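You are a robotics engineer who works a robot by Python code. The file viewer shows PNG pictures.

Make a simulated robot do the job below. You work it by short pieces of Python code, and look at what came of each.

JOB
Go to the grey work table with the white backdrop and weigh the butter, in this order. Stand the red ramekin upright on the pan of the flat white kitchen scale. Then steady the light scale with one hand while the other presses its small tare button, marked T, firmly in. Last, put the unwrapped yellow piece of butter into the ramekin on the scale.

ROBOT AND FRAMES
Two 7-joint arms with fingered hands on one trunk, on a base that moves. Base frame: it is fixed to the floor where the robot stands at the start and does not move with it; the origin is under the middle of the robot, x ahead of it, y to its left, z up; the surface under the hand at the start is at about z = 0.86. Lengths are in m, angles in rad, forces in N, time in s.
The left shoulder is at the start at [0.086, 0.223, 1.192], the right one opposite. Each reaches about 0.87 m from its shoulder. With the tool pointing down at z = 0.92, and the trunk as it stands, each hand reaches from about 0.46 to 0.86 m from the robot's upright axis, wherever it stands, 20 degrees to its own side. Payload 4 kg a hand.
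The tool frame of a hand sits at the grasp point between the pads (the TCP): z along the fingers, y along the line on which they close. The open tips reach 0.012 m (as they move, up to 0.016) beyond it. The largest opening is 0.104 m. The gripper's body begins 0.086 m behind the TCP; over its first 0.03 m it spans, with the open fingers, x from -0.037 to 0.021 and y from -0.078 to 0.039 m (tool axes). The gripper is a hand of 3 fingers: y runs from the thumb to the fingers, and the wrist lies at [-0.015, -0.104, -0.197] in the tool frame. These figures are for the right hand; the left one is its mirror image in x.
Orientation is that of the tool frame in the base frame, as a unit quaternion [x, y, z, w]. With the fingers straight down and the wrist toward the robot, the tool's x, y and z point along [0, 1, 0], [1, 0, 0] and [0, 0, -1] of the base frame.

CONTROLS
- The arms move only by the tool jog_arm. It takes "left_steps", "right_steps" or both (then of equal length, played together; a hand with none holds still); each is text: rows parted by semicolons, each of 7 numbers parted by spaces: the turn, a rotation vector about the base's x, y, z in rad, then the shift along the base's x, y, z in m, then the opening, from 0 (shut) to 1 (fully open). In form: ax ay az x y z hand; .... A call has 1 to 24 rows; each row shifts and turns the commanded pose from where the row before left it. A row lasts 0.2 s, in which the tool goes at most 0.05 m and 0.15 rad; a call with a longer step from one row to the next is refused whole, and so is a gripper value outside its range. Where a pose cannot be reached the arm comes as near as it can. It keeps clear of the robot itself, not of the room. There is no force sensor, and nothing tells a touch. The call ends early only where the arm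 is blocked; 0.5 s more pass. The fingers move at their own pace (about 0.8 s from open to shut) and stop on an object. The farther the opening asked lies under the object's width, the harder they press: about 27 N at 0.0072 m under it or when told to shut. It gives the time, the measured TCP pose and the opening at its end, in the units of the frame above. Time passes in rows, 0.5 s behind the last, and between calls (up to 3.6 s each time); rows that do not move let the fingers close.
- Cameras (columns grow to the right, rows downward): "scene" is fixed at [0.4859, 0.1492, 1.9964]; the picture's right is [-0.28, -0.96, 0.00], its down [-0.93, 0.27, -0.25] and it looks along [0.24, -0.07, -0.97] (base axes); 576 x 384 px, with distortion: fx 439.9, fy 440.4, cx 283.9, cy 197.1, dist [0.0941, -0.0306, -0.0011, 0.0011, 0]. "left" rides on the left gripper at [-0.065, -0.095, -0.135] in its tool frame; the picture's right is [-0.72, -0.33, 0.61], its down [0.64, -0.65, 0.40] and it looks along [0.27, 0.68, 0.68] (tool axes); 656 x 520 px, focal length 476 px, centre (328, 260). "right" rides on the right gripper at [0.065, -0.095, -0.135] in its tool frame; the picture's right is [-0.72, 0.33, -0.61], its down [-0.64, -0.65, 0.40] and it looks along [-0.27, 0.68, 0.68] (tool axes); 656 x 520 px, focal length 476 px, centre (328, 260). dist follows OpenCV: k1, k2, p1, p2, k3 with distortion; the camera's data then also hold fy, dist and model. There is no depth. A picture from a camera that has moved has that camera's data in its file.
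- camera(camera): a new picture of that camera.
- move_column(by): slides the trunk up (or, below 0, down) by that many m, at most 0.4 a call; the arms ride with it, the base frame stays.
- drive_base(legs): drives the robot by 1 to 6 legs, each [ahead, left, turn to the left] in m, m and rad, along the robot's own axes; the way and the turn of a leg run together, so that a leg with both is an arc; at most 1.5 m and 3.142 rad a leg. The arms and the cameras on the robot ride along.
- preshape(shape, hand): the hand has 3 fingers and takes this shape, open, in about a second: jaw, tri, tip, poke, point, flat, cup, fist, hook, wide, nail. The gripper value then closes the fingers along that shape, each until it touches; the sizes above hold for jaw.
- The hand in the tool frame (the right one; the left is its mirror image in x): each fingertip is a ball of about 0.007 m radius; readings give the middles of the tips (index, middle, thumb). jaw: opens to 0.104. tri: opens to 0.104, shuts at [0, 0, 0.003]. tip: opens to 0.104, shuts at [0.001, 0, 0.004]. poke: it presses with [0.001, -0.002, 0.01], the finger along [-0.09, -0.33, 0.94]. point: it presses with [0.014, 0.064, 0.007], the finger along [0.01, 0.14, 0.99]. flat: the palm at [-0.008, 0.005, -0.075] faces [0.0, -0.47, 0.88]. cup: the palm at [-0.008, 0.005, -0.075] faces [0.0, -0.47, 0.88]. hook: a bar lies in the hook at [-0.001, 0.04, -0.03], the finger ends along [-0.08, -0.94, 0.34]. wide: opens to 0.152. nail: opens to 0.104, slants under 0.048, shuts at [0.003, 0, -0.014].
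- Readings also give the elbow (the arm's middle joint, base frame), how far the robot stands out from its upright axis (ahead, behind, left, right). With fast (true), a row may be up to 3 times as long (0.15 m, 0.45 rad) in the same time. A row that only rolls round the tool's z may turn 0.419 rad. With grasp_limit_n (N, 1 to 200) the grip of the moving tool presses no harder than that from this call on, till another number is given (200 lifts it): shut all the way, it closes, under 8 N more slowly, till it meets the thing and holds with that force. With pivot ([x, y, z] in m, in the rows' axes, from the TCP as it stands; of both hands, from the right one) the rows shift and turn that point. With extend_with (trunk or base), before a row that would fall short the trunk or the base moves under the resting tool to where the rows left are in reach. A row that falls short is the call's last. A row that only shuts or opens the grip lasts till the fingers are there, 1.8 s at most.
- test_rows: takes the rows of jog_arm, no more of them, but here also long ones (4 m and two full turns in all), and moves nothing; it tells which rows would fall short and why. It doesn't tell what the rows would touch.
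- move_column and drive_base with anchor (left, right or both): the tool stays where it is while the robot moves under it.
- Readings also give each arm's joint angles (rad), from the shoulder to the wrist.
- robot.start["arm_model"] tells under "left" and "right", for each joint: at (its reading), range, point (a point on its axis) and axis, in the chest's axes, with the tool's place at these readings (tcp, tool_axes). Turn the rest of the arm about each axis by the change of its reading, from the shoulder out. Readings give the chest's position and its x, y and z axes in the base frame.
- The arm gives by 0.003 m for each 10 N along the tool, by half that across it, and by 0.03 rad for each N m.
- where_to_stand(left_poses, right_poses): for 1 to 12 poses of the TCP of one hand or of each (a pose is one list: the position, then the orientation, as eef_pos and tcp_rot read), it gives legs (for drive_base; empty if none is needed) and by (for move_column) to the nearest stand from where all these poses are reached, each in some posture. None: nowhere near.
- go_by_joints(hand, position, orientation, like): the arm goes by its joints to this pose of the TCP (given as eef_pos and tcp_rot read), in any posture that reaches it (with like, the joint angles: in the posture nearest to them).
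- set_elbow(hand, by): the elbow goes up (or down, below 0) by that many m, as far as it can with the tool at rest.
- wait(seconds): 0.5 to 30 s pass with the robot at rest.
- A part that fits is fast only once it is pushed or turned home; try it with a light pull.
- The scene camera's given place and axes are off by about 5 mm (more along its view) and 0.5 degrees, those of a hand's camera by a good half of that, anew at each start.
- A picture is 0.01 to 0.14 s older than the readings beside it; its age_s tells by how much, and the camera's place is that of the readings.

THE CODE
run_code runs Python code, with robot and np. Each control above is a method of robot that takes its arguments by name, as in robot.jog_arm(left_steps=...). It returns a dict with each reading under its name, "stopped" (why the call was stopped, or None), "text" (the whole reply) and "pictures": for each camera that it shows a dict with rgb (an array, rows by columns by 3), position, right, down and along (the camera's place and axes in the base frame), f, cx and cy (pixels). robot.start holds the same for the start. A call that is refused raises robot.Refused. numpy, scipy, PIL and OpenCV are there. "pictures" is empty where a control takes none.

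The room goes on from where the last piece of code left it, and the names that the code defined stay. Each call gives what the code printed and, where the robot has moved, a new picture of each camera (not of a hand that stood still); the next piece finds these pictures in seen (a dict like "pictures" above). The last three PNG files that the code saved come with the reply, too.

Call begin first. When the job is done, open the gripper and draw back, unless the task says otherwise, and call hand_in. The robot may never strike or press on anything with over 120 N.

Request:
begin()

```text
The code runs in /workdir/runs/start0.
clock: 0.0
left_eef_pos: [0.4551, 0.2301, 1.164]
left_tcp_rot: [0.707, 0.707, -0.001, 0.0]
left_grip_width: 0.1036
left_shape: jaw
left_fingertips: [[-0.0061, 0.0575, 0.0032], [0.0107, 0.0586, 0.0035], [0.0009, -0.0585, 0.0026]]
left_joint angles: [0.899, 1.112, -0.101, 2.313, 1.276, -2.007, 1.0]
left_elbow: [0.2757, 0.4776, 1.1484]
right_eef_pos: [0.5009, -0.0924, 1.1137]
right_tcp_rot: [0.707, 0.707, -0.001, 0.0]
right_grip_width: 0.1034
right_shape: jaw
right_fingertips: [[0.0065, 0.0584, 0.0029], [-0.0112, 0.0583, 0.0029], [-0.0001, -0.0589, 0.0014]]
right_joint angles: [1.126, 0.77, -0.555, 2.196, 0.96, -2.014, 1.203]
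right_elbow: [0.3639, -0.375, 1.1384]
trunk travel left (down, up): [-0.6, 0.34]
robot x, y, heading: [0.0043, 0.0022, -0.004]
stands out: [0.577, 0.304, 0.556, 0.453]
chest position: [0.0024, 0.0009, 1.1859]
chest axes: [[1.0, 0.0, -0.0025], [0.0, 1.0, -0.0006], [0.0025, 0.0006, 1.0]]
at 0 s; pictures: scene, right, left
```

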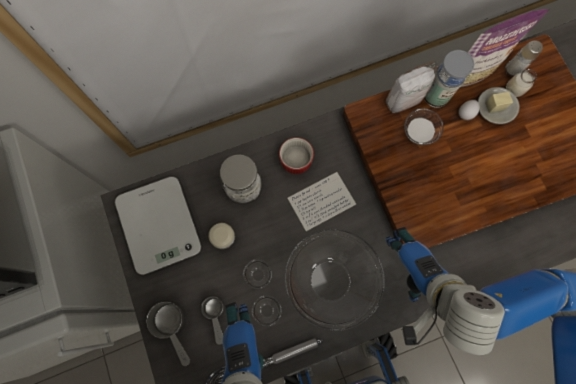

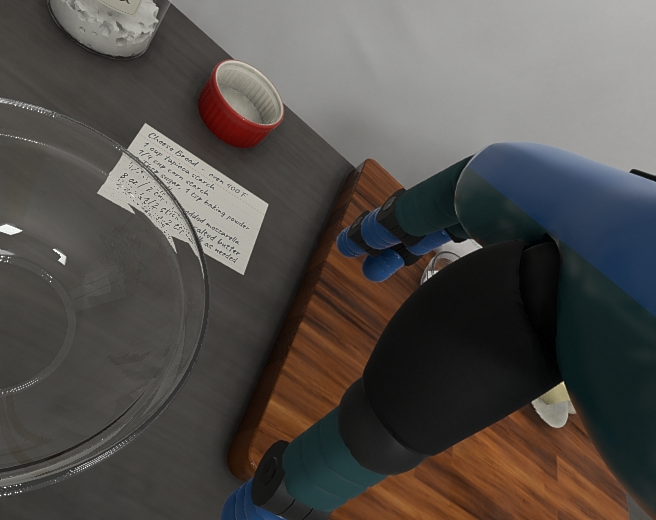

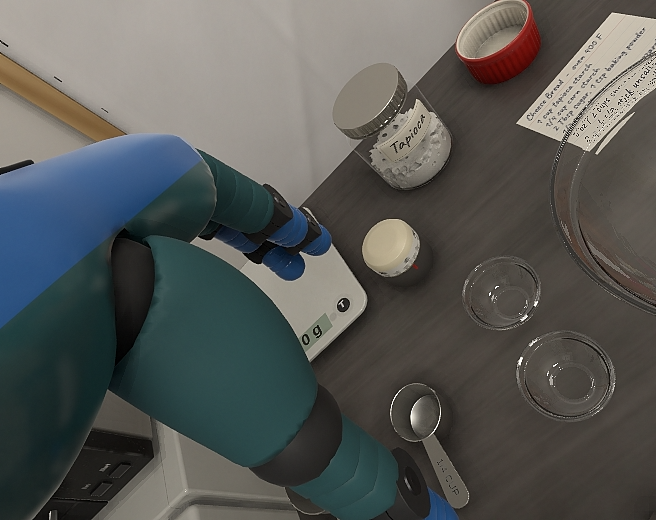

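```python
import numpy as np, cv2, json
from PIL import Image
S=robot.start
print(S.keys())
for k,v in S.items():
    if k not in('pictures','text'): print(k, v)
for c,p in S['pictures'].items():
    print(c,{k:(v if k!='rgb' else v.shape) for k,v in p.items()})
im=S['pictures']['scene']['rgb']
Image.fromarray(im).resize((1728,1152),Image.LANCZOS).save('s.png')
```

```text
dict_keys(['stopped', 'text', 'clock', 'left_eef_pos', 'left_tcp_rot', 'left_grip_width', 'left_shape', 'left_fingertips', 'left_joint angles', 'left_elbow', 'right_eef_pos', 'right_tcp_rot', 'right_grip_width', 'right_shape', 'right_fingertips', 'right_joint angles', 'right_elbow', 'trunk travel left (down, up)', 'robot x, y, heading', 'stands out', 'chest position', 'chest axes', 'pictures', 'arm_model'])
stopped None
clock 0.0
left_eef_pos [0.4551, 0.2301, 1.164]
left_tcp_rot [0.707, 0.707, -0.001, 0.0]
left_grip_width 0.1036
left_shape jaw
left_fingertips [[-0.0061, 0.0575, 0.0032], [0.0107, 0.0586, 0.0035], [0.0009, -0.0585, 0.0026]]
left_joint angles [0.899, 1.112, -0.101, 2.313, 1.276, -2.007, 1.0]
left_elbow [0.2757, 0.4776, 1.1484]
right_eef_pos [0.5009, -0.0924, 1.1137]
right_tcp_rot [0.707, 0.707, -0.001, 0.0]
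right_grip_width 0.1034
right_shape jaw
right_fingertips [[0.0065, 0.0584, 0.0029], [-0.0112, 0.0583, 0.0029], [-0.0001, -0.0589, 0.0014]]
right_joint angles [1.126, 0.77, -0.555, 2.196, 0.96, -2.014, 1.203]
right_elbow [0.3639, -0.375, 1.1384]
trunk travel left (down, up) [-0.6, 0.34]
robot x, y, heading [0.0043, 0.0022, -0.004]
stands out [0.577, 0.304, 0.556, 0.453]
chest position [0.0024, 0.0009, 1.1859]
chest axes [[1.0, 0.0, -0.0025], [0.0, 1.0, -0.0006], [0.0025, 0.0006, 1.0]]
arm_model {'left': {'at': [0.8985, 1.11247, -0.10105, 2.31308, 1.27671, -2.00783, 1.00077], 'range': [[-1.15192, 2.96706], [-0.40143, 2.56563], [-2.56563, 2.56563], [0.03491, 2.51327], [-2.86234, 2.86234], [-2.00713, 2.00713], [-3.00197, 3.00197]], 'point': [[0.067, 0.1543, 0.0011], [0.0832, 0.222, 0.0087], [0.1349, 0.3007, -0.0098], [0.2758, 0.4759, -0.0326], [0.3151, 0.4102, 0.0417], [0.3441, 0.2441, 0.1793], [0.3774, 0.2442, 0.1355]], 'axis': [[0.0007, -0.9552, -0.2961], [0.6209, -0.2317, 0.7489], [-0.5386, -0.8202, 0.1928], [0.504, -0.497, -0.7064], [-0.1336, 0.7632, -0.6323], [-0.6705, -0.5394, -0.5094], [-0.6046, -0.0006, 0.7965]], 'slides': [False, False, False, False, False, False, False], 'tcp': [0.4493, 0.2292, -0.0176], 'tool_axes': [[-0.0002, 1.0, 0.0006], [1.0, 0.0002, 0.0035], [0.0035, 0.0006, -1.0]]}, 'right': {'at': [1.12521, 0.77039, -0.55484, 2.1958, 0.96028, -2.01394, 1.20218], 'range': [[-1.15192, 2.96706], [-0.40143, 2.56563], [-2.56563, 2.56563], [0.03491, 2.51327], [-2.86234, 2.86234], [-2.00713, 2.00713], [-3.00197, 3.00197]], 'point': [[0.067, -0.1557, 0.0009], [0.0857, -0.2223, 0.0122], [0.163, -0.2747, -0.01], [0.3607, -0.3777, -0.0469], [0.3904, -0.2935, 0.0114], [0.3904, -0.1102, 0.1286], [0.4237, -0.1101, 0.0848]], 'axis': [[-0.0007, -0.9555, 0.2949], [-0.4288,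 -0.2661, -0.8633], [0.805, -0.5463, -0.2314], [-0.1227, -0.5348, 0.836], [-0.0002, 0.8424, 0.5389], [0.7428, -0.3607, 0.5641], [0.6049, 0.0005, -0.7963]], 'slides': [False, False, False, False, False, False, False], 'tcp': [0.4956, -0.0949, -0.0682], 'tool_axes': [[0.0, 1.0, 0.0006], [1.0, 0.0, 0.0039], [0.0039, 0.0006, -1.0]]}}
scene {'position': array([0.4859, 0.1492, 1.9964]), 'right': array([-0.2796, -0.9601,  0.    ]), 'down': array([-0.9305,  0.271 , -0.2465]), 'along': array([ 0.2366, -0.0689, -0.9691]), 'f': 439.9, 'cx': 283.9, 'cy': 197.1, 'fy': 440.4, 'dist': array([ 0.0941, -0.0306, -0.0011,  0.0011,  0.    ]), 'model': 'radial', 'age_s': 0.087, 'rgb': (384, 576, 3)}
right {'position': array([ 0.4057, -0.0289,  1.2492]), 'right': array([ 0.3276, -0.7191,  0.6129]), 'down': array([-0.6524, -0.6414, -0.4037]), 'along': array([ 0.6834, -0.2676, -0.6793]), 'f': 475.9, 'cx': 328.0, 'cy': 260.0, 'age_s': 0.015, 'rgb': (520, 656, 3)}
left {'position': array([0.3606, 0.1668, 1.2992]), 'right': array([-0.3261, -0.72  , -0.6126]), 'down': array([-0.6544,  0.6396, -0.4032]), 'along': array([ 0.6821,  0.2694, -0.6798]), 'f': 475.9, 'cx': 328.0, 'cy': 260.0, 'age_s': 0.023, 'rgb': (520, 656, 3)}
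at 0 s; pictures: s.png
```

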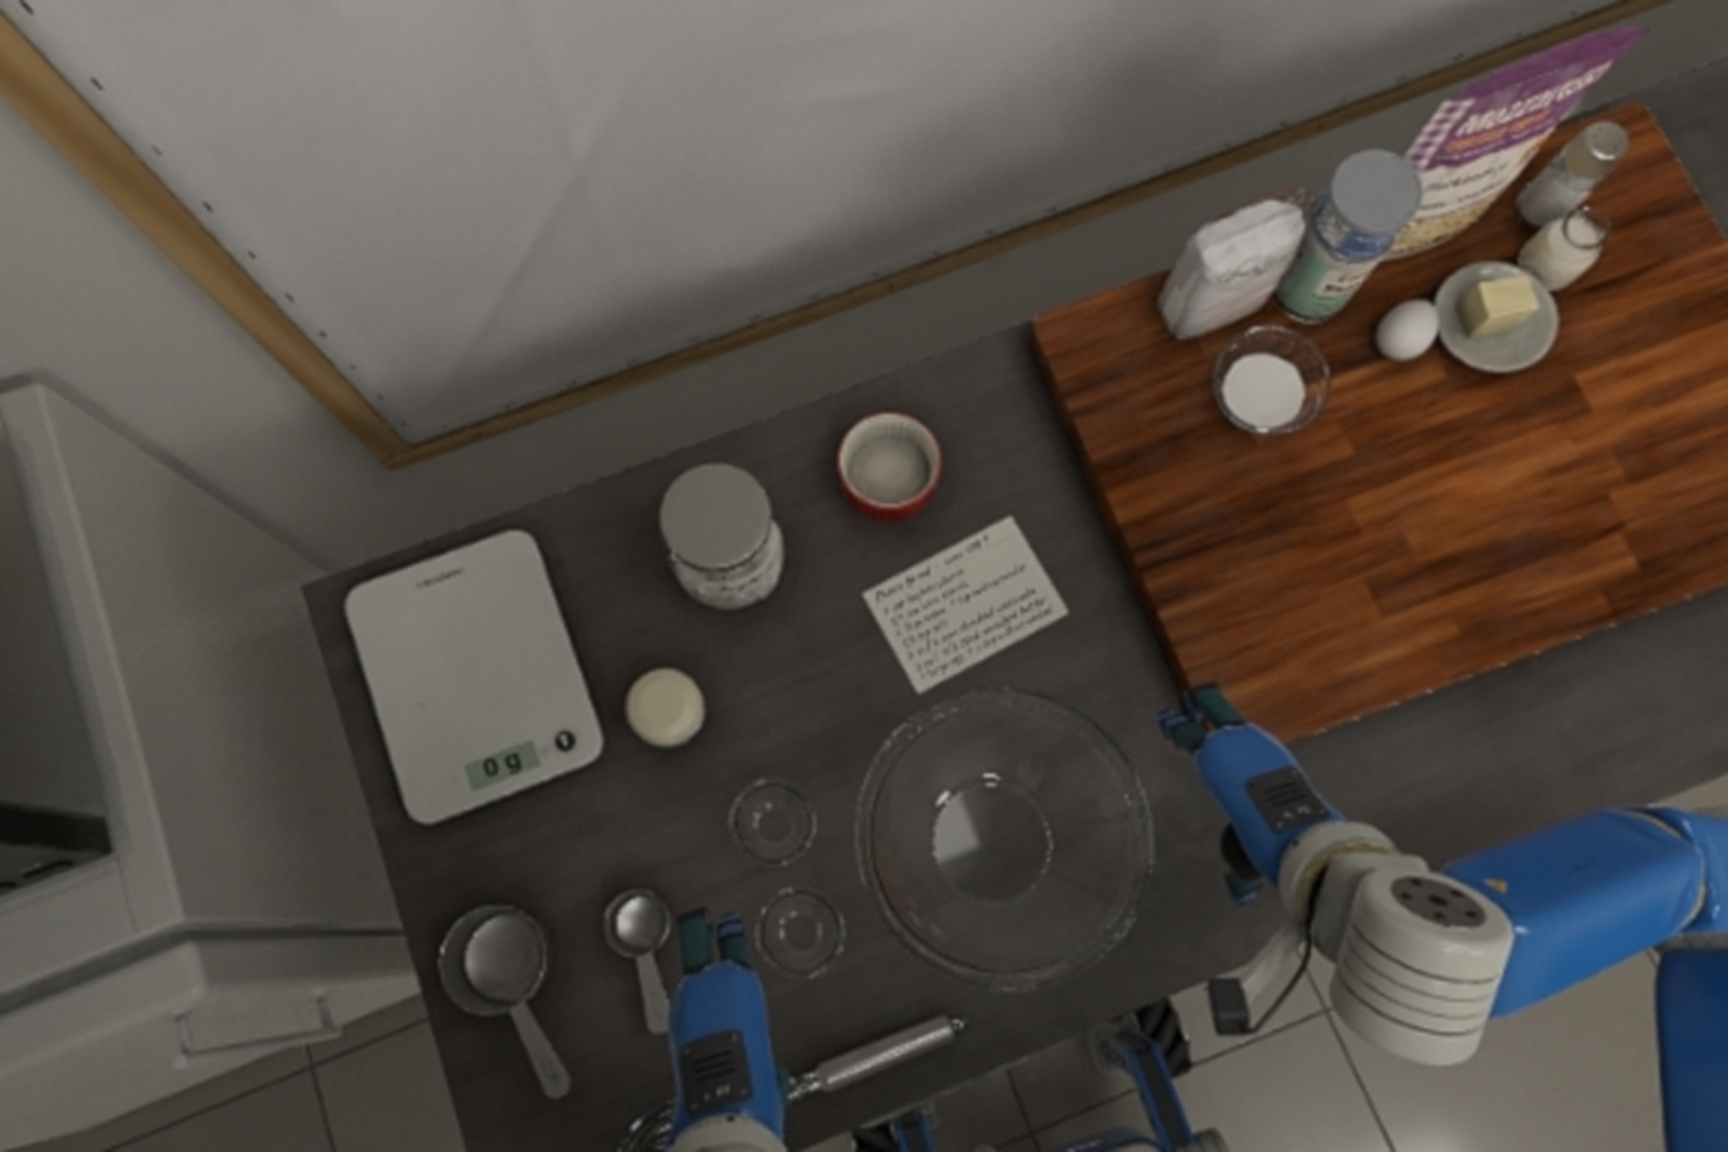

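```python
from scipy.spatial.transform import Rotation as Rot
np.set_printoptions(precision=4,suppress=True)
def ray(p,u,v):
    if 'dist' in p and p.get('dist') is not None:
        K=np.array([[p['f'],0,p['cx']],[0,p.get('fy',p['f']),p['cy']],[0,0,1]])
        x,y=cv2.undistortPoints(np.array([[[u,v]]],float),K,np.array(p['dist'])).ravel()
    else:
        x=(u-p['cx'])/p['f'];y=(v-p['cy'])/p['f']
    d=np.array(p['along'])+x*np.array(p['right'])+y*np.array(p['down'])
    return np.array(p['position']),d/np.linalg.norm(d)
def onz(p,u,v,z):
    o,d=ray(p,u,v);return o+d*(z-o[2])/d[2]
def proj(p,X):
    X=np.atleast_2d(np.array(X,float))-p['position']
    c=np.stack([X@p['right'],X@p['down'],X@p['along']],1)
    K=np.array([[p['f'],0,p['cx']],[0,p.get('fy',p['f']),p['cy']],[0,0,1]])
    dist=np.array(p['dist']) if p.get('dist') is not None else np.zeros(5)
    return cv2.projectPoints(c,np.zeros(3),np.zeros(3),K,dist)[0].reshape(-1,2)
def tri(*obs):
    A=np.zeros((3,3));b=np.zeros(3);rs=[]
    for p,u,v in obs:
        o,d=ray(p,u,v);M=np.eye(3)-np.outer(d,d);A+=M;b+=M@o;rs.append((M,o))
    X=np.linalg.solve(A,b)
    return X,np.array([np.linalg.norm(M@(X-o)) for M,o in rs])
def crop(p,box,s,name,grid=0):
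    im=Image.fromarray(p['rgb'] if isinstance(p,dict) else p).crop(box)
    im=im.resize((int(im.width*s),int(im.height*s)),Image.BICUBIC)
    if grid:
        from PIL import ImageDraw
        d=ImageDraw.Draw(im)
        for x in range((box[0]//grid+1)*grid,box[2],grid):
            d.line([((x+.5-box[0])*s,0),((x+.5-box[0])*s,10)],fill=(255,255,0));d.text(((x+.5-box[0])*s+2,10),str(x),fill=(255,255,0))
        for y in range((box[1]//grid+1)*grid,box[3],grid):
            d.line([(0,(y+.5-box[1])*s),(10,(y+.5-box[1])*s)],fill=(255,255,0));d.text((12,(y+.5-box[1])*s-4),str(y),fill=(255,255,0))
    im.save(name)
P0=S['pictures'];sc,R0,L0=P0['scene'],P0['right'],P0['left']
print('T',tri((sc,188,246.5),(L0,343.5,305)))
print('ramekin rim centre',tri((sc,296.3,153),(L0,495,27),(R0,250,93)))
print('card corners',tri((sc,287.5,197),(R0,145,123),(L0,613,13)),tri((sc,306,230.5),(R0,98,192),(L0,516,122)))
print(tri((sc,337,172),(R0,268,204)),tri((sc,356,203),(R0,244,275)))
print('jar lid',tri((sc,238.5,172),(L0,370,98)))
print('cream lid',tri((sc,221.5,235.5),(L0,389,245)))
for n,u,v in [('sc BL',115,197),('sc BR',176,175),('sc FR',202,252),('sc FL',139,277),('tbl BL',101,195),('tbl FL',155,384),('tbl F',400,330)]:
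    print(n,onz(sc,u,v,0.88 if n[0]=='s' else 0.86))
print('butter',onz(sc,502,100,0.93),'egg',onz(sc,469,110,0.91),'bowl',onz(sc,335,279,0.96))
crop(sc,(380,0,576,160),6,'a.png',10)
crop(L0,(200,0,560,400),3,'b.png',20)
```

```text
T (array([0.7012, 0.3381, 0.887 ]), array([0.0001, 0.0001]))
ramekin rim centre (array([0.8516, 0.0075, 0.9168]), array([0.0023, 0.0047, 0.0029]))
card corners (array([0.6918, 0.0303, 0.9767]), array([0.0554, 0.0256, 0.0538])) (array([0.6548, 0.053 , 0.9318]), array([0.0093, 0.035 , 0.0429]))
(array([ 0.7862, -0.0841,  0.8743]), array([0.0016, 0.0016])) (array([ 0.6924, -0.1065,  0.8704]), array([0.0015, 0.0015]))
jar lid (array([0.8232, 0.1626, 0.9843]), array([0.0021, 0.0021]))
cream lid (array([0.6985, 0.2475, 0.918 ]), array([0.0004, 0.0004]))
sc BL [0.8808 0.4896 0.88  ]
sc BR [0.8957 0.3264 0.88  ]
sc FR [0.679  0.3087 0.88  ]
sc FL [0.6629 0.4716 0.88  ]
tbl BL [0.9032 0.5292 0.86  ]
tbl FL [0.4114 0.4883 0.86  ]
tbl F [ 0.3625 -0.1102  0.86  ]
butter [ 0.8366 -0.5387  0.93  ] egg [ 0.8415 -0.4609  0.91  ] bowl [0.5185 0.0167 0.96  ]
at 0 s; pictures: a.png, b.png
```

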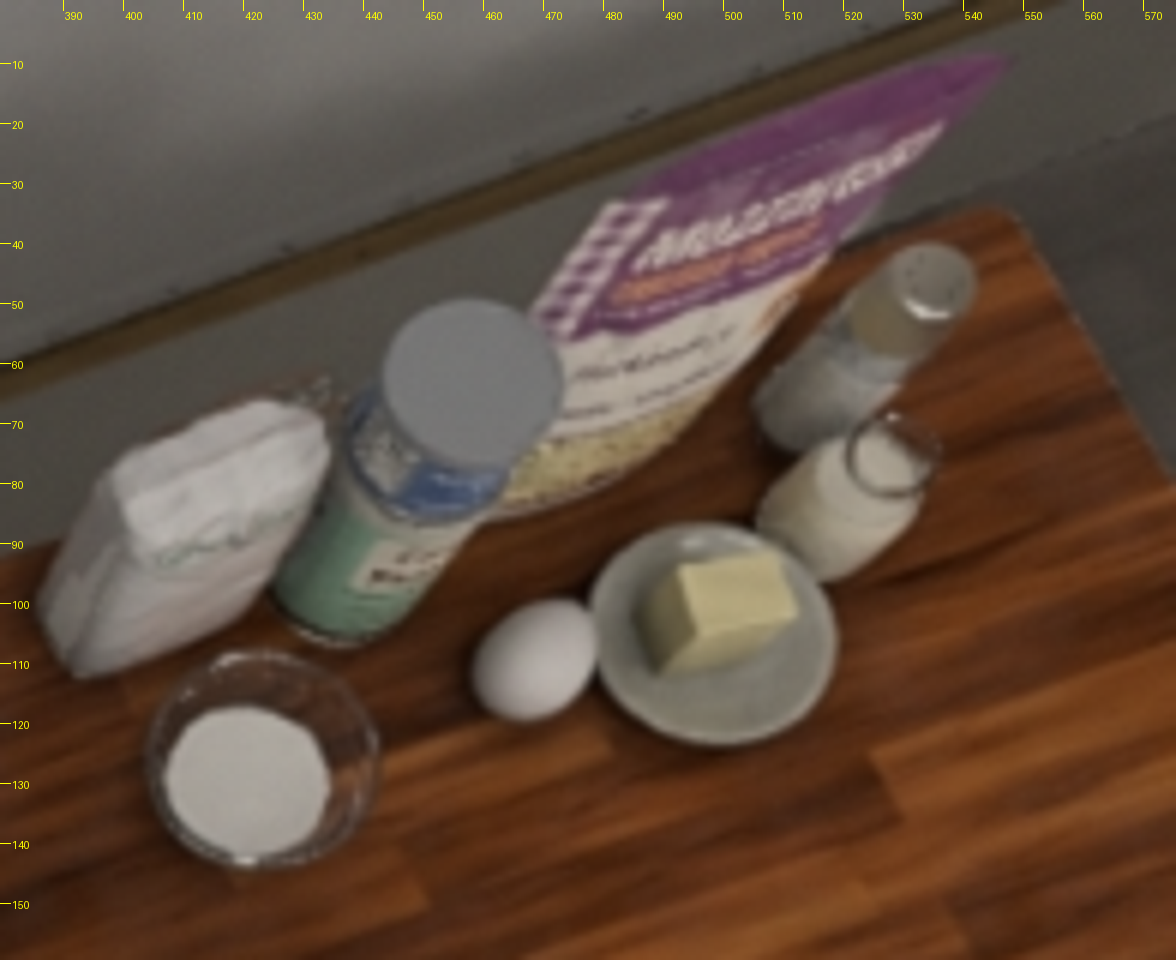

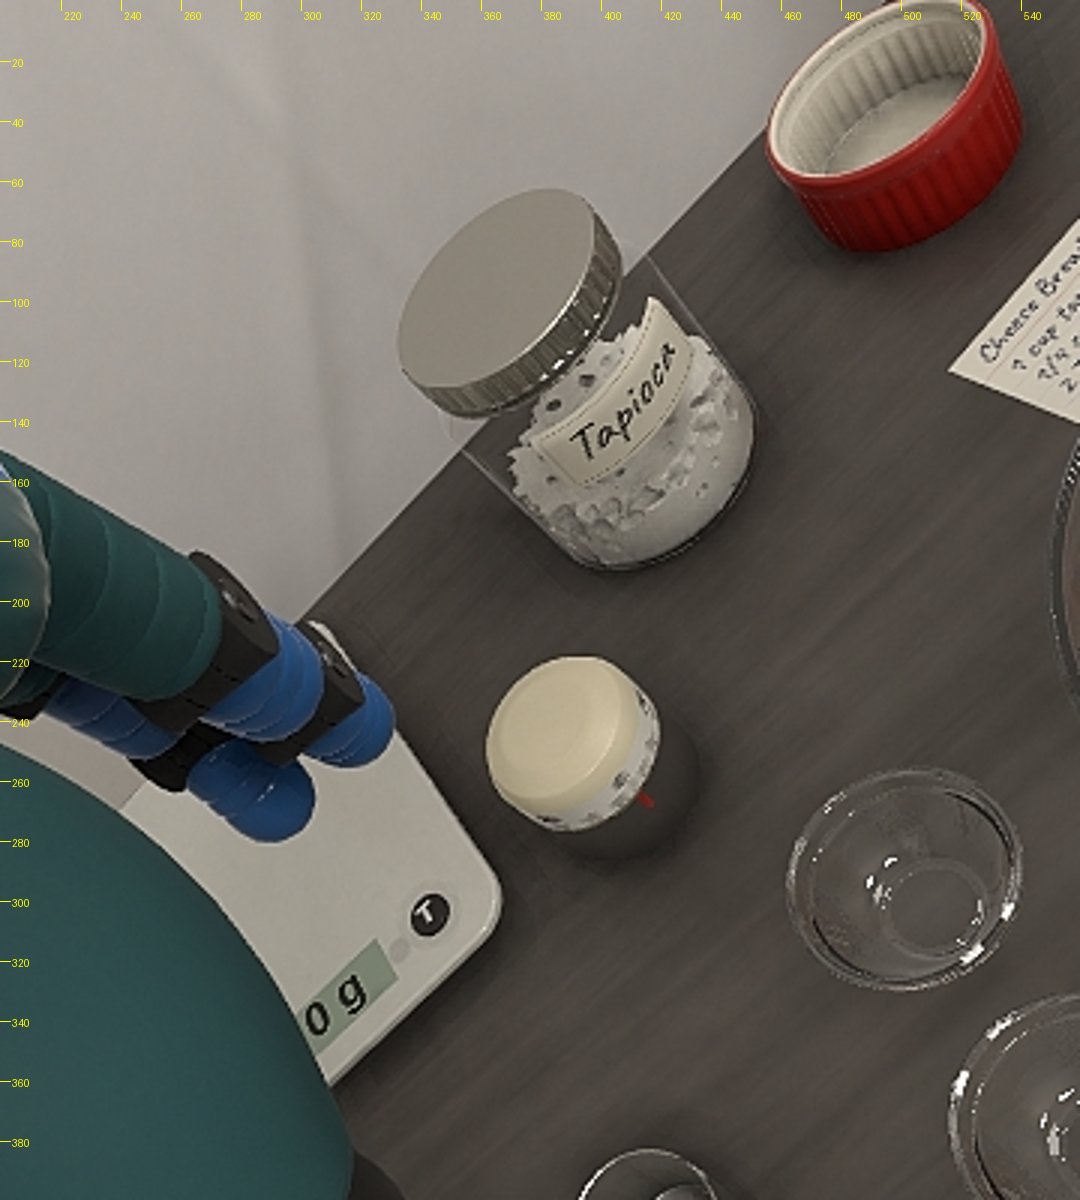

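```python
for u,v in [(270,382),(400,330),(500,288),(570,260),(101,195),(250,137),(345,106),(560,26),(155,384)]:
    print((u,v),onz(sc,u,v,0.868))
for u,v in [(345,107),(431,247),(549,35),(575,195)]:
    print('board',(u,v),onz(sc,u,v,0.90))
AM=S['arm_model']
for h in AM:
    pts=np.array(AM[h]['point']);print(h,np.linalg.norm(np.diff(pts,axis=0),axis=1))
qd=[0.7071,0.7071,0,0]
print(robot.where_to_stand(left_poses=[[0.85,0.007,0.90]+qd,[0.85,0.007,1.05]+qd,[0.8,0.4,0.92]+qd])['text'])
print(robot.where_to_stand(right_poses=[[0.84,-0.54,0.92]+qd,[0.84,-0.54,1.05]+qd])['text'])
print(robot.where_to_stand(right_poses=[[0.70,0.338,0.89]+qd],left_poses=[[0.72,0.47,0.89]+qd])['text'])
crop(sc,(230,250,576,384),5,'a.png',10)
```

```text
(270, 382) [0.3385 0.2265 0.868 ]
(400, 330) [ 0.3633 -0.1084  0.868 ]
(500, 288) [ 0.3914 -0.3764  0.868 ]
(570, 260) [ 0.4096 -0.5643  0.868 ]
(101, 195) [0.9003 0.5265 0.868 ]
(250, 137) [0.95   0.1107 0.868 ]
(345, 106) [ 0.9641 -0.1666  0.868 ]
(560, 26) [ 1.0195 -0.8127  0.868 ]
(155, 384) [0.4119 0.4859 0.868 ]
board (345, 107) [ 0.9478 -0.1567  0.9   ]
board (431, 247) [ 0.5297 -0.2422  0.9   ]
board (549, 35) [ 0.9879 -0.7474  0.9   ]
board (575, 195) [ 0.5559 -0.625   0.9   ]
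left [0.07   0.096  0.226  0.1067 0.2176 0.055 ]
right [0.0701 0.096  0.226  0.1066 0.2176 0.055 ]
legs: [[0.0, 0.075, 0.0], [0.0, 0.0, -1.047]]
by: 0.0
legs: [[0.075, -0.225, 0.0], [0.0, 0.0, 0.524]]
by: 0.0
legs: [[0.075, 0.375, 0.0]]
by: 0.0
at 0 s; pictures: scene, a.png
```

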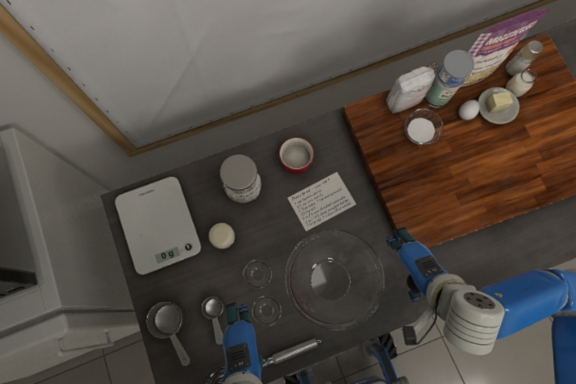

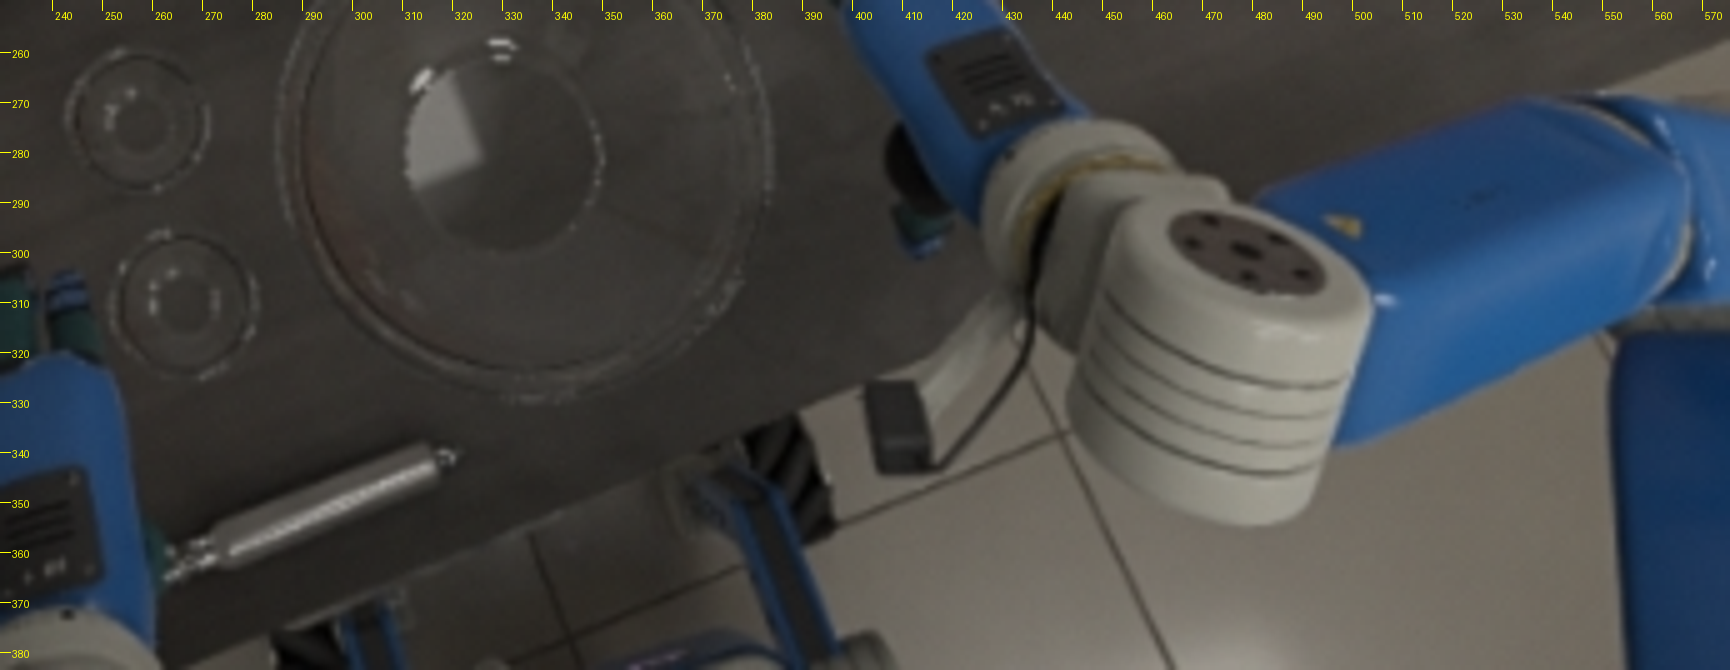

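```python
from scipy.optimize import least_squares
ST=dict(S)
LOG=[]
def upd(r):
    for k,v in r.items():
        if k not in('pictures',): ST[k]=v
    if r.get('stopped'): print('STOPPED:',r['stopped'])
    return r
def fk(h,q):
    m=AM[h];Rm=np.eye(3);t=np.zeros(3);pts=[]
    for i in range(7):
        a=np.array(m['axis'][i]);a=a/np.linalg.norm(a);p=np.array(m['point'][i])
        pts.append(Rm@p+t)
        Ri=Rot.from_rotvec(a*(q[i]-m['at'][i])).as_matrix()
        t=Rm@(p-Ri@p)+t;Rm=Rm@Ri
    return Rm@np.array(m['tcp'])+t,Rm@np.array(m['tool_axes']).T,np.array(pts)
def ik(h,pos,R,base=None,cz=None,q0=None):
    if base is None: base=ST['robot x, y, heading']
    if cz is None: cz=ST['chest position'][2]
    Rb=Rot.from_euler('z',base[2]).as_matrix();c=np.array([base[0],base[1],cz])
    p=Rb.T@(np.array(pos)-c);Rt=Rb.T@R
    rg=np.array(AM[h]['range'])
    if q0 is None:q0=ST[h+'_joint angles']
    q0=np.clip(q0,rg[:,0]+.02,rg[:,1]-.02)
    def f(q):
        a,b,_=fk(h,q);return np.r_[(a-p)*10,Rot.from_matrix(b@Rt.T).as_rotvec()*2,(q-q0)*0.003]
    s=least_squares(f,q0,bounds=(rg[:,0]+.01,rg[:,1]-.01))
    a,b,pts=fk(h,s.x)
    return s.x,np.linalg.norm(a-p),pts@Rb.T+c
RD=np.array([[0,1,0],[1,0,0],[0,0,-1.]]).T
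def ori(yaw=0,pitch=0,roll=0):
    # pitch>0: fingers lean forward (away from robot); roll>0: fingers lean to the left; degrees
    return Rot.from_euler('z',yaw,degrees=True).as_matrix()@Rot.from_euler('y',-pitch,degrees=True).as_matrix()@Rot.from_euler('x',roll,degrees=True).as_matrix()@RD
def cur(h): return np.array(ST[h+'_eef_pos']),Rot.from_quat(ST[h+'_tcp_rot']).as_matrix()
GR={'left':1.0,'right':1.0}
def rows_to(h,pos,R,g,step,rstep,n=None,frm=None):
    p0,R0_=frm if frm is not None else cur(h)
    dp=np.zeros(3) if pos is None else np.array(pos)-p0
    rv=np.zeros(3) if R is None else Rot.from_matrix(R@R0_.T).as_rotvec()
    if n is None: n=max(1,int(np.ceil(np.linalg.norm(dp)/step-1e-6)),int(np.ceil(np.linalg.norm(rv)/rstep-1e-6)))
    return [np.r_[rv/n,dp/n,g] for _ in range(n)]
def fmt(rows): return '; '.join(' '.join('%.5f'%x for x in r) for r in rows)
def play(h,rows,**kw):
    for i in range(0,len(rows),24):
        r=upd(robot.jog_arm(**{h+'_steps':fmt(rows[i:i+24])},**kw))
        if r.get('stopped'): print(r['text']);break
    return r
def move(h,pos=None,R=None,g=None,step=0.03,rstep=0.1,quiet=False,**kw):
    if g is not None: GR[h]=g
    r=play(h,rows_to(h,pos,R,GR[h],step,rstep),**kw)
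    if not quiet: show(h,pos,R)
    return r
def rel(h,d,g=None,step=0.02,quiet=False,**kw):
    if g is not None: GR[h]=g
    d=np.array(d,float);n=max(1,int(np.ceil(np.linalg.norm(d)/step-1e-6)))
    r=play(h,[np.r_[0,0,0,d/n,GR[h]]]*n,**kw)
    if not quiet: show(h)
    return r
def show(h,pos=None,R=None):
    p,Rc=cur(h)
    print(h,'t',ST['clock'],'pos',p,'err',None if pos is None else p-np.array(pos),'rerr',None if R is None else Rot.from_matrix(Rc@R.T).as_rotvec(),'w',ST[h+'_grip_width'],'q',ST[h+'_joint angles'],'elbow',ST[h+'_elbow'])
def test(h,pos,R):
    r=robot.test_rows(**{h+'_steps':fmt(rows_to(h,pos,R,GR[h],0.05,0.15,n=8))});print(r['text'])
def cam(c): return robot.camera(camera=c)['pictures'][c]
def tips(h):
    p,Rc=cur(h);return np.array(ST[h+'_fingertips'])@Rc.T+p
for base in [(0,0,0),(0.08,0,0.09),(0.08,-0.1,0.09)]:
  for pitch in (0,15,30):
    for pos in ([0.85,0.007,0.895],[0.80,0.40,0.915]):
        q,e,pts=ik('left',pos,ori(0,pitch),base);print(base,pitch,pos,q,round(e,4),pts[3])
print('wheel',onz(sc,385,335,0.1),onz(sc,290,378,0.1),onz(sc,367,345,0.25))
print('appliance',[onz(sc,60,308,z) for z in (0.9,1.2)],[onz(sc,13,128,z) for z in (0.9,1.2)],onz(sc,135,332,0.0))
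```

```text
(0, 0, 0) 0 [0.85, 0.007, 0.895] [ 1.4593  0.0645 -1.5072  0.1873  1.3674 -0.6611  0.5975] 0.0322 [0.3901 0.1292 1.1442]
(0, 0, 0) 0 [0.8, 0.4, 0.915] [ 1.2771  0.6223 -0.8951  0.1863  1.43   -0.8273 -0.2973] 0.0014 [0.3899 0.3169 1.1565]
(0, 0, 0) 15 [0.85, 0.007, 0.895] [ 1.4189  0.0335 -1.4885  0.1873  1.0408 -0.5204  0.8455] 0.0109 [0.3853 0.1238 1.13  ]
(0, 0, 0) 15 [0.8, 0.4, 0.915] [ 0.8875  0.7596 -0.4452  0.8459  0.9147 -0.7231  0.0186] 0.0 [0.3273 0.395  1.0773]
(0, 0, 0) 30 [0.85, 0.007, 0.895] [ 1.2112  0.0976 -0.9452  0.4835 -0.0512 -0.5698  1.2717] 0.0 [0.3816 0.1634 1.0866]
(0, 0, 0) 30 [0.8, 0.4, 0.915] [ 0.7233  0.8149 -0.47    1.0354  0.7674 -0.4172  0.2314] 0.0 [0.2899 0.42   1.0484]
(0.08, 0, 0.09) 0 [0.85, 0.007, 0.895] [ 1.3999 -0.0477 -0.7813  0.2955  0.632  -0.9119  0.583 ] 0.0 [0.4495 0.1384 1.1384]
(0.08, 0, 0.09) 0 [0.8, 0.4, 0.915] [ 0.9128  0.7554 -0.4935  1.0115  0.9124 -1.0757  0.1024] 0.0 [0.3756 0.4193 1.0818]
(0.08, 0, 0.09) 15 [0.85, 0.007, 0.895] [ 1.1593  0.1419 -0.9061  0.8691  0.2818 -0.9405  0.9627] 0.0 [0.4419 0.2156 1.0748]
(0.08, 0, 0.09) 15 [0.8, 0.4, 0.915] [ 0.7235  0.8278 -0.4625  1.2601  0.8054 -0.8168  0.2459] 0.0 [0.3294 0.4474 1.0511]
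(0.08, 0, 0.09) 30 [0.85, 0.007, 0.895] [ 1.0419  0.1917 -0.9796  1.0394 -0.107  -0.8777  1.2624] 0.0 [0.4258 0.2394 1.0418]
(0.08, 0, 0.09) 30 [0.8, 0.4, 0.915] [ 0.5636  0.8317 -0.4191  1.3796  0.5841 -0.5303  0.4068] 0.0 [0.2922 0.4554 1.0218]
(0.08, -0.1, 0.09) 0 [0.85, 0.007, 0.895] [ 1.1966  0.2512 -0.7673  0.7436  0.6319 -1.0428  0.5643] 0.0 [0.4501 0.1484 1.0976]
(0.08, -0.1, 0.09) 0 [0.8, 0.4, 0.915] [ 1.0063  0.7624 -0.3886  0.6284  1.0376 -1.0138 -0.2826] 0.0 [0.3896 0.3167 1.1097]
(0.08, -0.1, 0.09) 15 [0.85, 0.007, 0.895] [ 1.0304  0.3538 -0.8165  1.0761  0.3404 -0.9356  0.8285] 0.0 [0.4257 0.1927 1.0553]
(0.08, -0.1, 0.09) 15 [0.8, 0.4, 0.915] [ 0.751   0.8385 -0.3164  0.9762  1.0516 -0.7794 -0.1801] 0.0 [0.3335 0.351  1.0626]
(0.08, -0.1, 0.09) 30 [0.85, 0.007, 0.895] [ 0.8953  0.3788 -0.8312  1.2198 -0.055  -0.809   1.0882] 0.0 [0.4    0.2096 1.0196]
(0.08, -0.1, 0.09) 30 [0.8, 0.4, 0.915] [ 0.5825  0.8598 -0.2908  1.119   1.1047 -0.4642 -0.1965] 0.0 [0.2937 0.3631 1.0341]
wheel [ 0.2781 -0.2186  0.1   ] [0.2298 0.1989 0.1   ] [ 0.2794 -0.1133  0.25  ]
appliance [array([0.642 , 0.6551, 0.9   ]), array([0.5993, 0.5167, 1.2   ])] [array([1.1274, 0.6954, 0.9   ]), array([0.9519, 0.5459, 1.2   ])] [0.5799 0.7859 0.    ]
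at 0 s; pictures: none, as the robot has not moved
```

```python
r=move('left',[0.53,0.33,1.12],ori(40,0))
L1=r['pictures']['left'] if 'left' in r['pictures'] else cam('left')
print(r['text'])
```

```text
left t 2.7 pos [0.5301 0.3306 1.1195] err [ 0.0001  0.0006 -0.0005] rerr [ 0.0008  0.0018 -0.001 ] w 0.1036 q [1.058, 1.419, -0.63, 2.086, 1.133, -1.838, 1.463] elbow [0.2333, 0.5037, 1.2249]
clock: 2.7
left_eef_pos: [0.5301, 0.3306, 1.1195]
left_tcp_rot: [0.423, 0.906, 0.0, -0.001]
left_grip_width: 0.1036
left_shape: jaw
left_fingertips: [[-0.0061, 0.0575, 0.0032], [0.0107, 0.0586, 0.0035], [0.0009, -0.0585, 0.0026]]
left_joint angles: [1.058, 1.419, -0.63, 2.086, 1.133, -1.838, 1.463]
left_elbow: [0.2333, 0.5037, 1.2249]
right_eef_pos: [0.5008, -0.0922, 1.1134]
right_tcp_rot: [0.707, 0.707, -0.001, 0.0]
right_grip_width: 0.1034
right_shape: jaw
right_fingertips: [[0.0065, 0.0584, 0.0029], [-0.0112, 0.0583, 0.0029], [-0.0001, -0.0589, 0.0014]]
right_joint angles: [1.127, 0.773, -0.559, 2.196, 0.963, -2.012, 1.204]
right_elbow: [0.3635, -0.375, 1.138]
left joints allow a turn about the tool's z of: [4.014, -2.094]
trunk travel left (down, up): [-0.6, 0.34]
robot x, y, heading: [0.0043, 0.0022, -0.004]
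stands out: [0.59, 0.304, 0.578, 0.453]
chest position: [0.0024, 0.0011, 1.1858]
chest axes: [[1.0, 0.0, -0.0025], [0.0, 1.0, -0.0008], [0.0025, 0.0008, 1.0]]
at 3 s; pictures: scene, left
```

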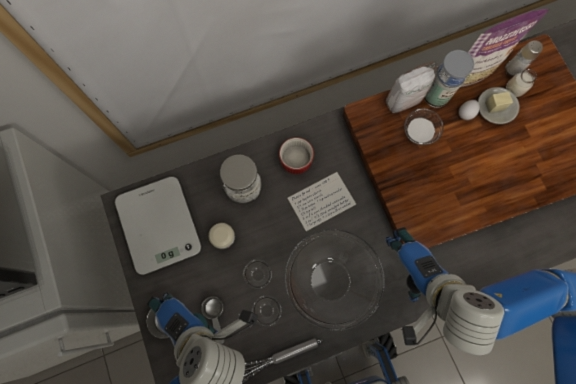

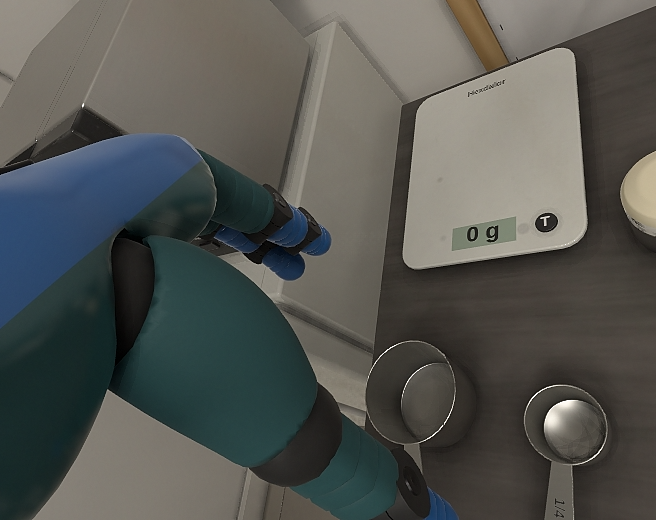

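```python
crop(L1,(380,20,620,290),4.5,'a.png',10)
crop(sc,(90,160,220,290),9,'b.png',10)
print('T',tri((sc,188,246.5),(L0,343,304.5),(L1,546,222)))
print('fridge back top corner',tri((sc,13,128),(L1,335,22)))
print('fridge front top corner',tri((sc,60,308),(L1,279,297)))
print('frame corner',tri((sc,131,155),(L1,510,85)))
print('table BL',tri((sc,101,195),(L1,402,105)))
for z in (1.0,1.1,1.2): print('micro',onz(L1,82,108,z), proj(sc,onz(L1,82,108,z)))
```

```text
T (array([0.7016, 0.3369, 0.89  ]), array([0.0013, 0.0015, 0.0027]))
fridge back top corner (array([1.1516, 0.7099, 0.8628]), array([0.0047, 0.0047]))
fridge front top corner (array([0.6535, 0.6737, 0.8551]), array([0.0055, 0.0055]))
frame corner (array([1.0702, 0.4714, 0.6853]), array([0.0048, 0.0048]))
table BL (array([0.8988, 0.5211, 0.8765]), array([0.0031, 0.0031]))
micro [1.0833 1.3383 1.    ] [[-315.8489  201.8174]]
micro [0.8532 0.898  1.1   ] [[-137.5231  238.8892]]
micro [0.6232 0.4578 1.2   ] [[ 92.6414 284.1299]]
at 3 s; pictures: a.png, b.png
```

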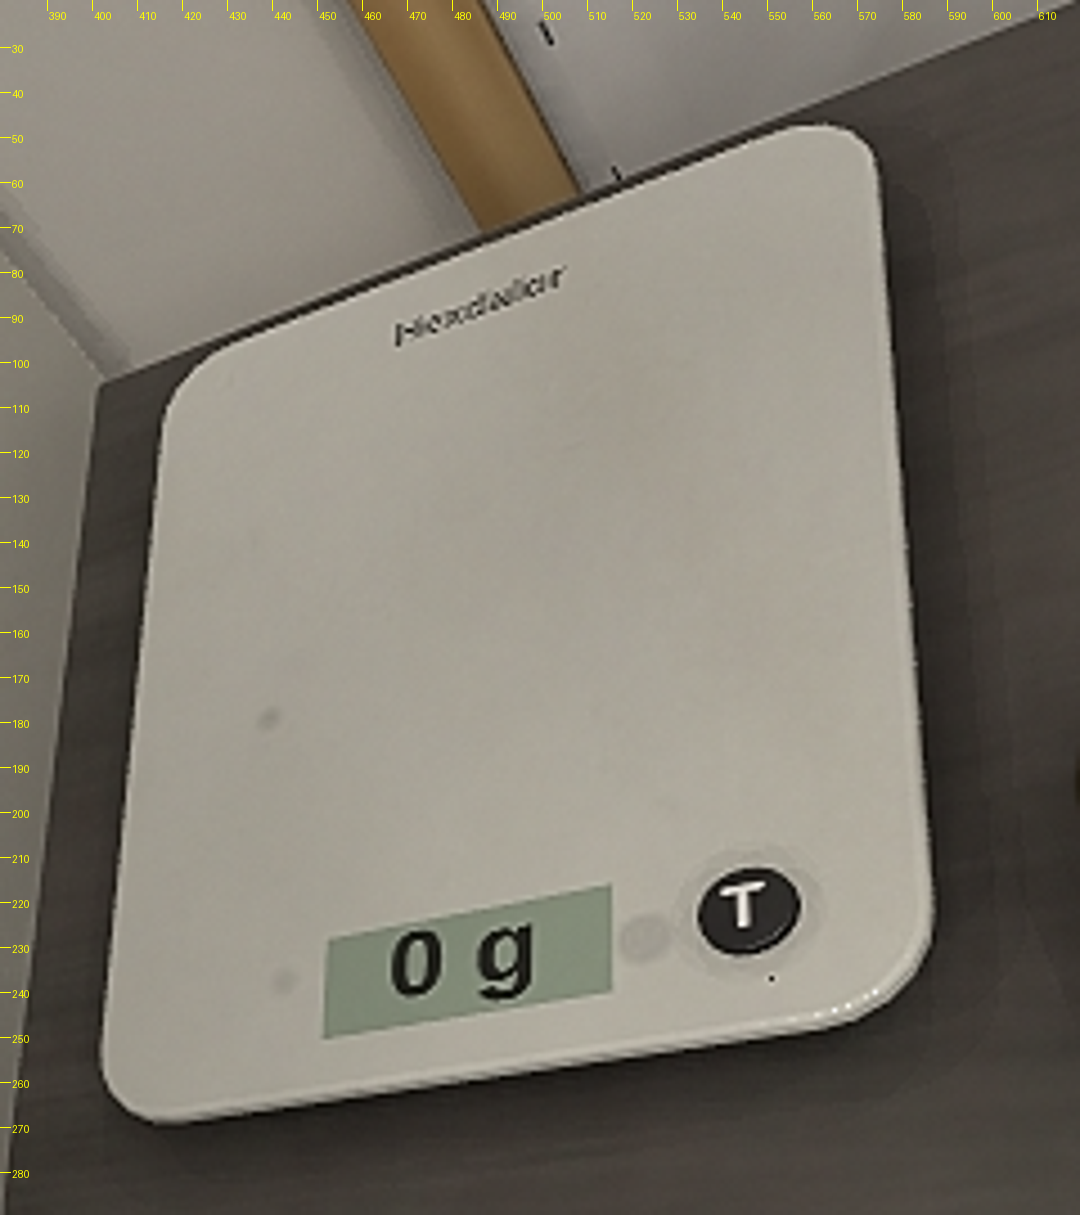

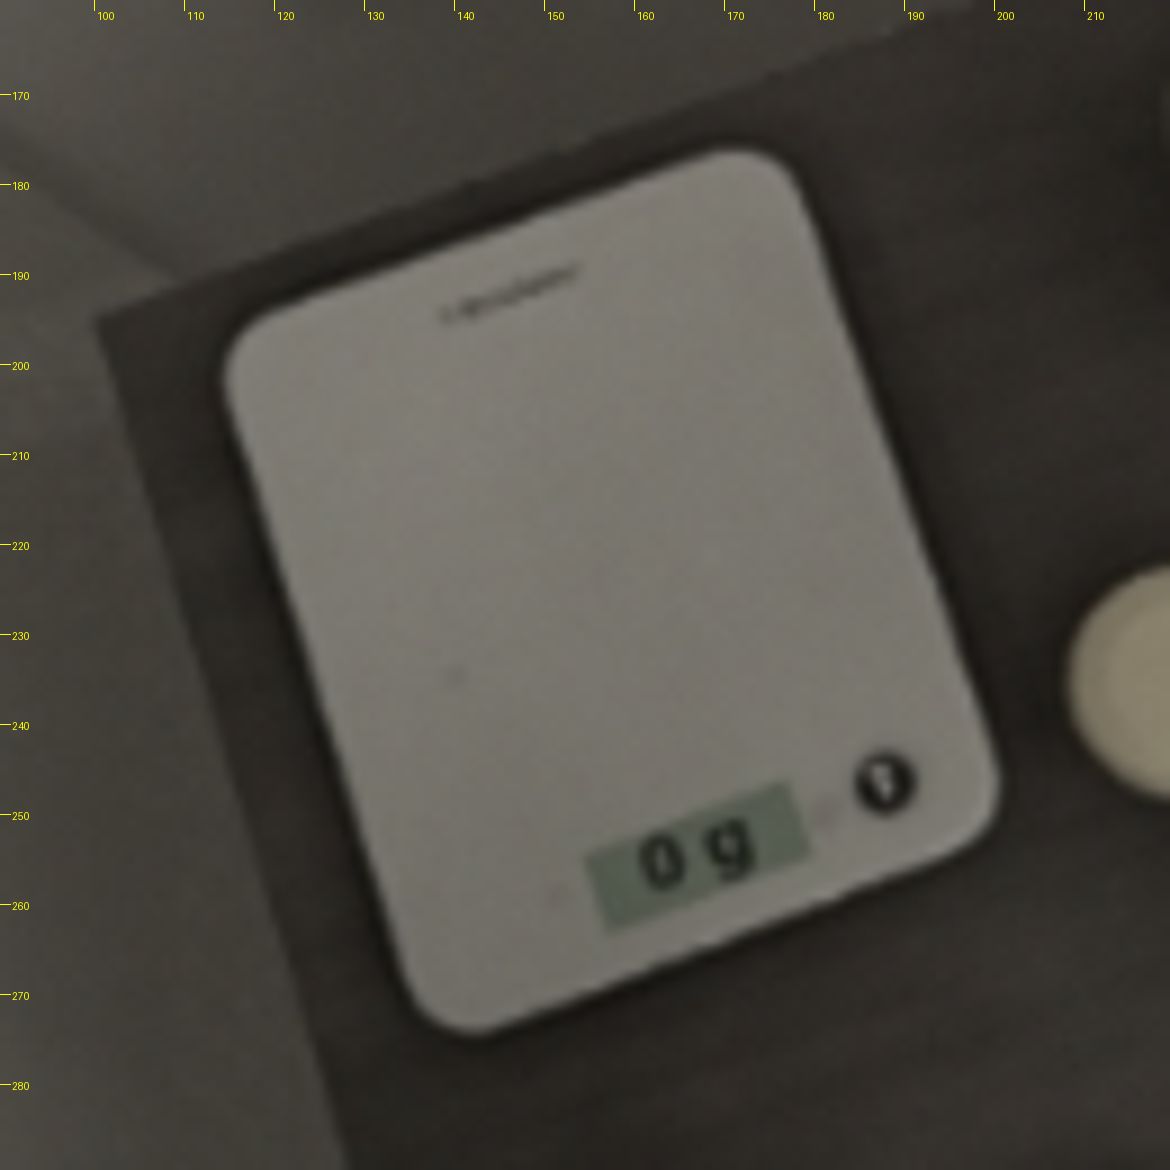

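```python
TH=0.09;U=np.array([np.cos(TH),np.sin(TH),0]);V=np.array([-np.sin(TH),np.cos(TH),0]);Z=np.array([0,0,1.])
def uv(u,v,z=0): return u*U+v*V+z*Z
def touv(p): return np.array([np.dot(p,U),np.dot(p,V),p[2]])
for v in (-0.1,-0.2,-0.28):
  b=uv(0.04,v);base=(b[0],b[1],TH)
  for cz in (1.186,1.12):
    for pitch in (0,8):
      for pos,yaw in (([0.85,0.007,0.895],0),([0.85,0.007,1.0],0),([0.795,0.40,0.915],20)):
        q,e,pts=ik('left',pos,ori(yaw,pitch),base,cz);print(v,cz,pitch,pos,q,round(e,4),pts[3])
```

```text
-0.1 1.186 0 [0.85, 0.007, 0.895] [ 1.4524  0.0935 -1.3867  0.1877  1.3955 -0.7585  0.3824] 0.0031 [0.4281 0.0766 1.148 ]
-0.1 1.186 0 [0.85, 0.007, 1.0] [ 1.5021  0.2147 -0.9188  0.4227  0.9551 -1.0345  0.4293] 0.0 [0.4367 0.1106 1.1879]
-0.1 1.186 0 [0.795, 0.4, 0.915] [ 1.1518  0.7491 -0.8064  0.5229  1.0538 -0.8941  0.2449] 0.0 [0.3809 0.3004 1.1375]
-0.1 1.186 8 [0.85, 0.007, 0.895] [ 1.2868  0.2679 -1.0698  0.6446  0.7664 -0.8016  0.709 ] 0.0 [0.4258 0.1462 1.1192]
-0.1 1.186 8 [0.85, 0.007, 1.0] [ 1.3969  0.3697 -1.0102  0.7977  0.8319 -0.9939  0.6852] 0.0 [0.433  0.1677 1.1654]
-0.1 1.186 8 [0.795, 0.4, 0.915] [ 1.0418  0.8763 -0.875   0.8224  0.951  -0.7831  0.4981] 0.0 [0.3481 0.3391 1.124 ]
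-0.1 1.12 0 [0.85, 0.007, 0.895] [ 1.4603  0.1769 -0.928   0.37    0.9428 -0.9633  0.4203] 0.0 [0.4347 0.103  1.1048]
-0.1 1.12 0 [0.85, 0.007, 1.0] [ 1.6146  0.2164 -0.8775  0.3566  0.9871 -1.1136  0.3711] 0.0 [0.4361 0.1002 1.1595]
-0.1 1.12 0 [0.795, 0.4, 0.915] [ 1.214   0.8211 -0.7984  0.6194  1.0535 -1.0181  0.2754] 0.0 [0.3771 0.3138 1.099 ]
-0.1 1.12 8 [0.85, 0.007, 0.895] [ 1.3507  0.3433 -1.0348  0.7675  0.8027 -0.9307  0.7045] 0.0 [0.4307 0.1638 1.0813]
-0.1 1.12 8 [0.85, 0.007, 1.0] [ 1.4881  0.3911 -0.9664  0.7913  0.8849 -1.0849  0.6336] 0.0 [0.4356 0.1656 1.1324]
-0.1 1.12 8 [0.795, 0.4, 0.915] [ 1.1055  0.9377 -0.8375  0.8963  0.973  -0.9071  0.4833] 0.0 [0.3463 0.3489 1.0851]
-0.2 1.186 0 [0.85, 0.007, 0.895] [ 1.2622  0.3815 -0.9398  0.5754  0.9628 -0.8885  0.3694] 0.0 [0.4321 0.0849 1.1253]
-0.2 1.186 0 [0.85, 0.007, 1.0] [ 1.3713  0.4793 -0.9034  0.7132  0.9952 -1.08    0.3957] 0.0 [0.4361 0.1047 1.1709]
-0.2 1.186 0 [0.795, 0.4, 0.915] [ 1.2649  0.7751 -1.4688  0.1874  1.9281 -0.689  -0.1401] 0.0158 [0.396  0.1966 1.1542]
-0.2 1.186 8 [0.85, 0.007, 0.895] [ 1.1839  0.5029 -1.0243  0.8468  0.8264 -0.7973  0.6122] 0.0 [0.4175 0.1274 1.1109]
-0.2 1.186 8 [0.85, 0.007, 1.0] [ 1.2935  0.5874 -0.9549  0.9632  0.8939 -0.9857  0.5802] 0.0 [0.4224 0.1431 1.1561]
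-0.2 1.186 8 [0.795, 0.4, 0.915] [ 1.2251  0.7738 -1.2949  0.1876  1.8263 -0.604  -0.1896] 0.003 [0.3933 0.1989 1.1476]
-0.2 1.12 0 [0.85, 0.007, 0.895] [ 1.3236  0.4556 -0.9215  0.6916  0.9789 -1.0156  0.4011] 0.0 [0.4343 0.1019 1.0867]
-0.2 1.12 0 [0.85, 0.007, 1.0] [ 1.4699  0.493  -0.8694  0.6843  1.025  -1.1742  0.3587] 0.0 [0.4391 0.0996 1.1391]
-0.2 1.12 0 [0.795, 0.4, 0.915] [ 1.3641  0.8132 -1.4623  0.1874  1.8906 -0.8049 -0.1348] 0.0118 [0.3988 0.1982 1.122 ]
-0.2 1.12 8 [0.85, 0.007, 0.895] [ 1.2482  0.5644 -0.9814  0.9395  0.8655 -0.9206  0.5992] 0.0 [0.4202 0.1402 1.0727]
-0.2 1.12 8 [0.85, 0.007, 1.0] [ 1.3825  0.6071 -0.9113  0.957   0.9433 -1.085   0.5338] 0.0 [0.4265 0.141  1.1215]
-0.2 1.12 8 [0.795, 0.4, 0.915] [ 1.2079  0.8401 -0.6827  0.3549  1.1571 -0.8057 -0.0673] 0.0 [0.382  0.2206 1.103 ]
-0.28 1.186 0 [0.85, 0.007, 0.895] [ 1.2017  0.5131 -0.8831  0.6209  1.0317 -0.8824  0.2279] 0.0 [0.4267 0.0506 1.1214]
-0.28 1.186 0 [0.85, 0.007, 1.0] [ 1.3108  0.6075 -0.8503  0.7468  1.0533 -1.0719  0.2649] 0.0 [0.429  0.0686 1.1667]
-0.28 1.186 0 [0.795, 0.4, 0.915] [ 1.2173  0.8597 -1.4954  0.1874  2.0584 -0.5991 -0.2704] 0.0389 [0.3853 0.1423 1.1507]
-0.28 1.186 8 [0.85, 0.007, 0.895] [ 1.1202  0.6292 -0.9596  0.8729  0.9277 -0.7615  0.4448] 0.0 [0.4066 0.0898 1.1084]
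-0.28 1.186 8 [0.85, 0.007, 1.0] [ 1.2264  0.7131 -0.8906  0.9849  0.9759 -0.9554  0.4316] 0.0 [0.4098 0.1047 1.1522]
-0.28 1.186 8 [0.795, 0.4, 0.915] [ 1.1908  0.861  -1.4843  0.1874  2.1566 -0.5044 -0.3569] 0.0277 [0.3822 0.1446 1.1439]
-0.28 1.12 0 [0.85, 0.007, 0.895] [ 1.263   0.5841 -0.8664  0.727   1.0415 -1.0064  0.266 ] 0.0 [0.4273 0.066  1.0828]
-0.28 1.12 0 [0.85, 0.007, 1.0] [ 1.4103  0.6219 -0.8213  0.7186  1.0751 -1.1708  0.2353] 0.0 [0.4332 0.0638 1.1343]
-0.28 1.12 0 [0.795, 0.4, 0.915] [ 1.3147  0.8998 -1.4882  0.1874  2.0067 -0.7074 -0.2562] 0.0335 [0.3881 0.1445 1.1171]
-0.28 1.12 8 [0.85, 0.007, 0.895] [ 1.1819  0.6903 -0.9168  0.9622  0.9541 -0.8871  0.4449] 0.0 [0.4079 0.102  1.0694]
-0.28 1.12 8 [0.85, 0.007, 1.0] [ 1.3158  0.7326 -0.8487  0.978   1.0149 -1.0618  0.3934] 0.0 [0.4147 0.1027 1.1165]
-0.28 1.12 8 [0.795, 0.4, 0.915] [ 1.2897  0.9037 -1.4755  0.1874  2.0872 -0.618  -0.3252] 0.0216 [0.3854 0.1473 1.111 ]
at 3 s; pictures: none, as the robot has not moved
```

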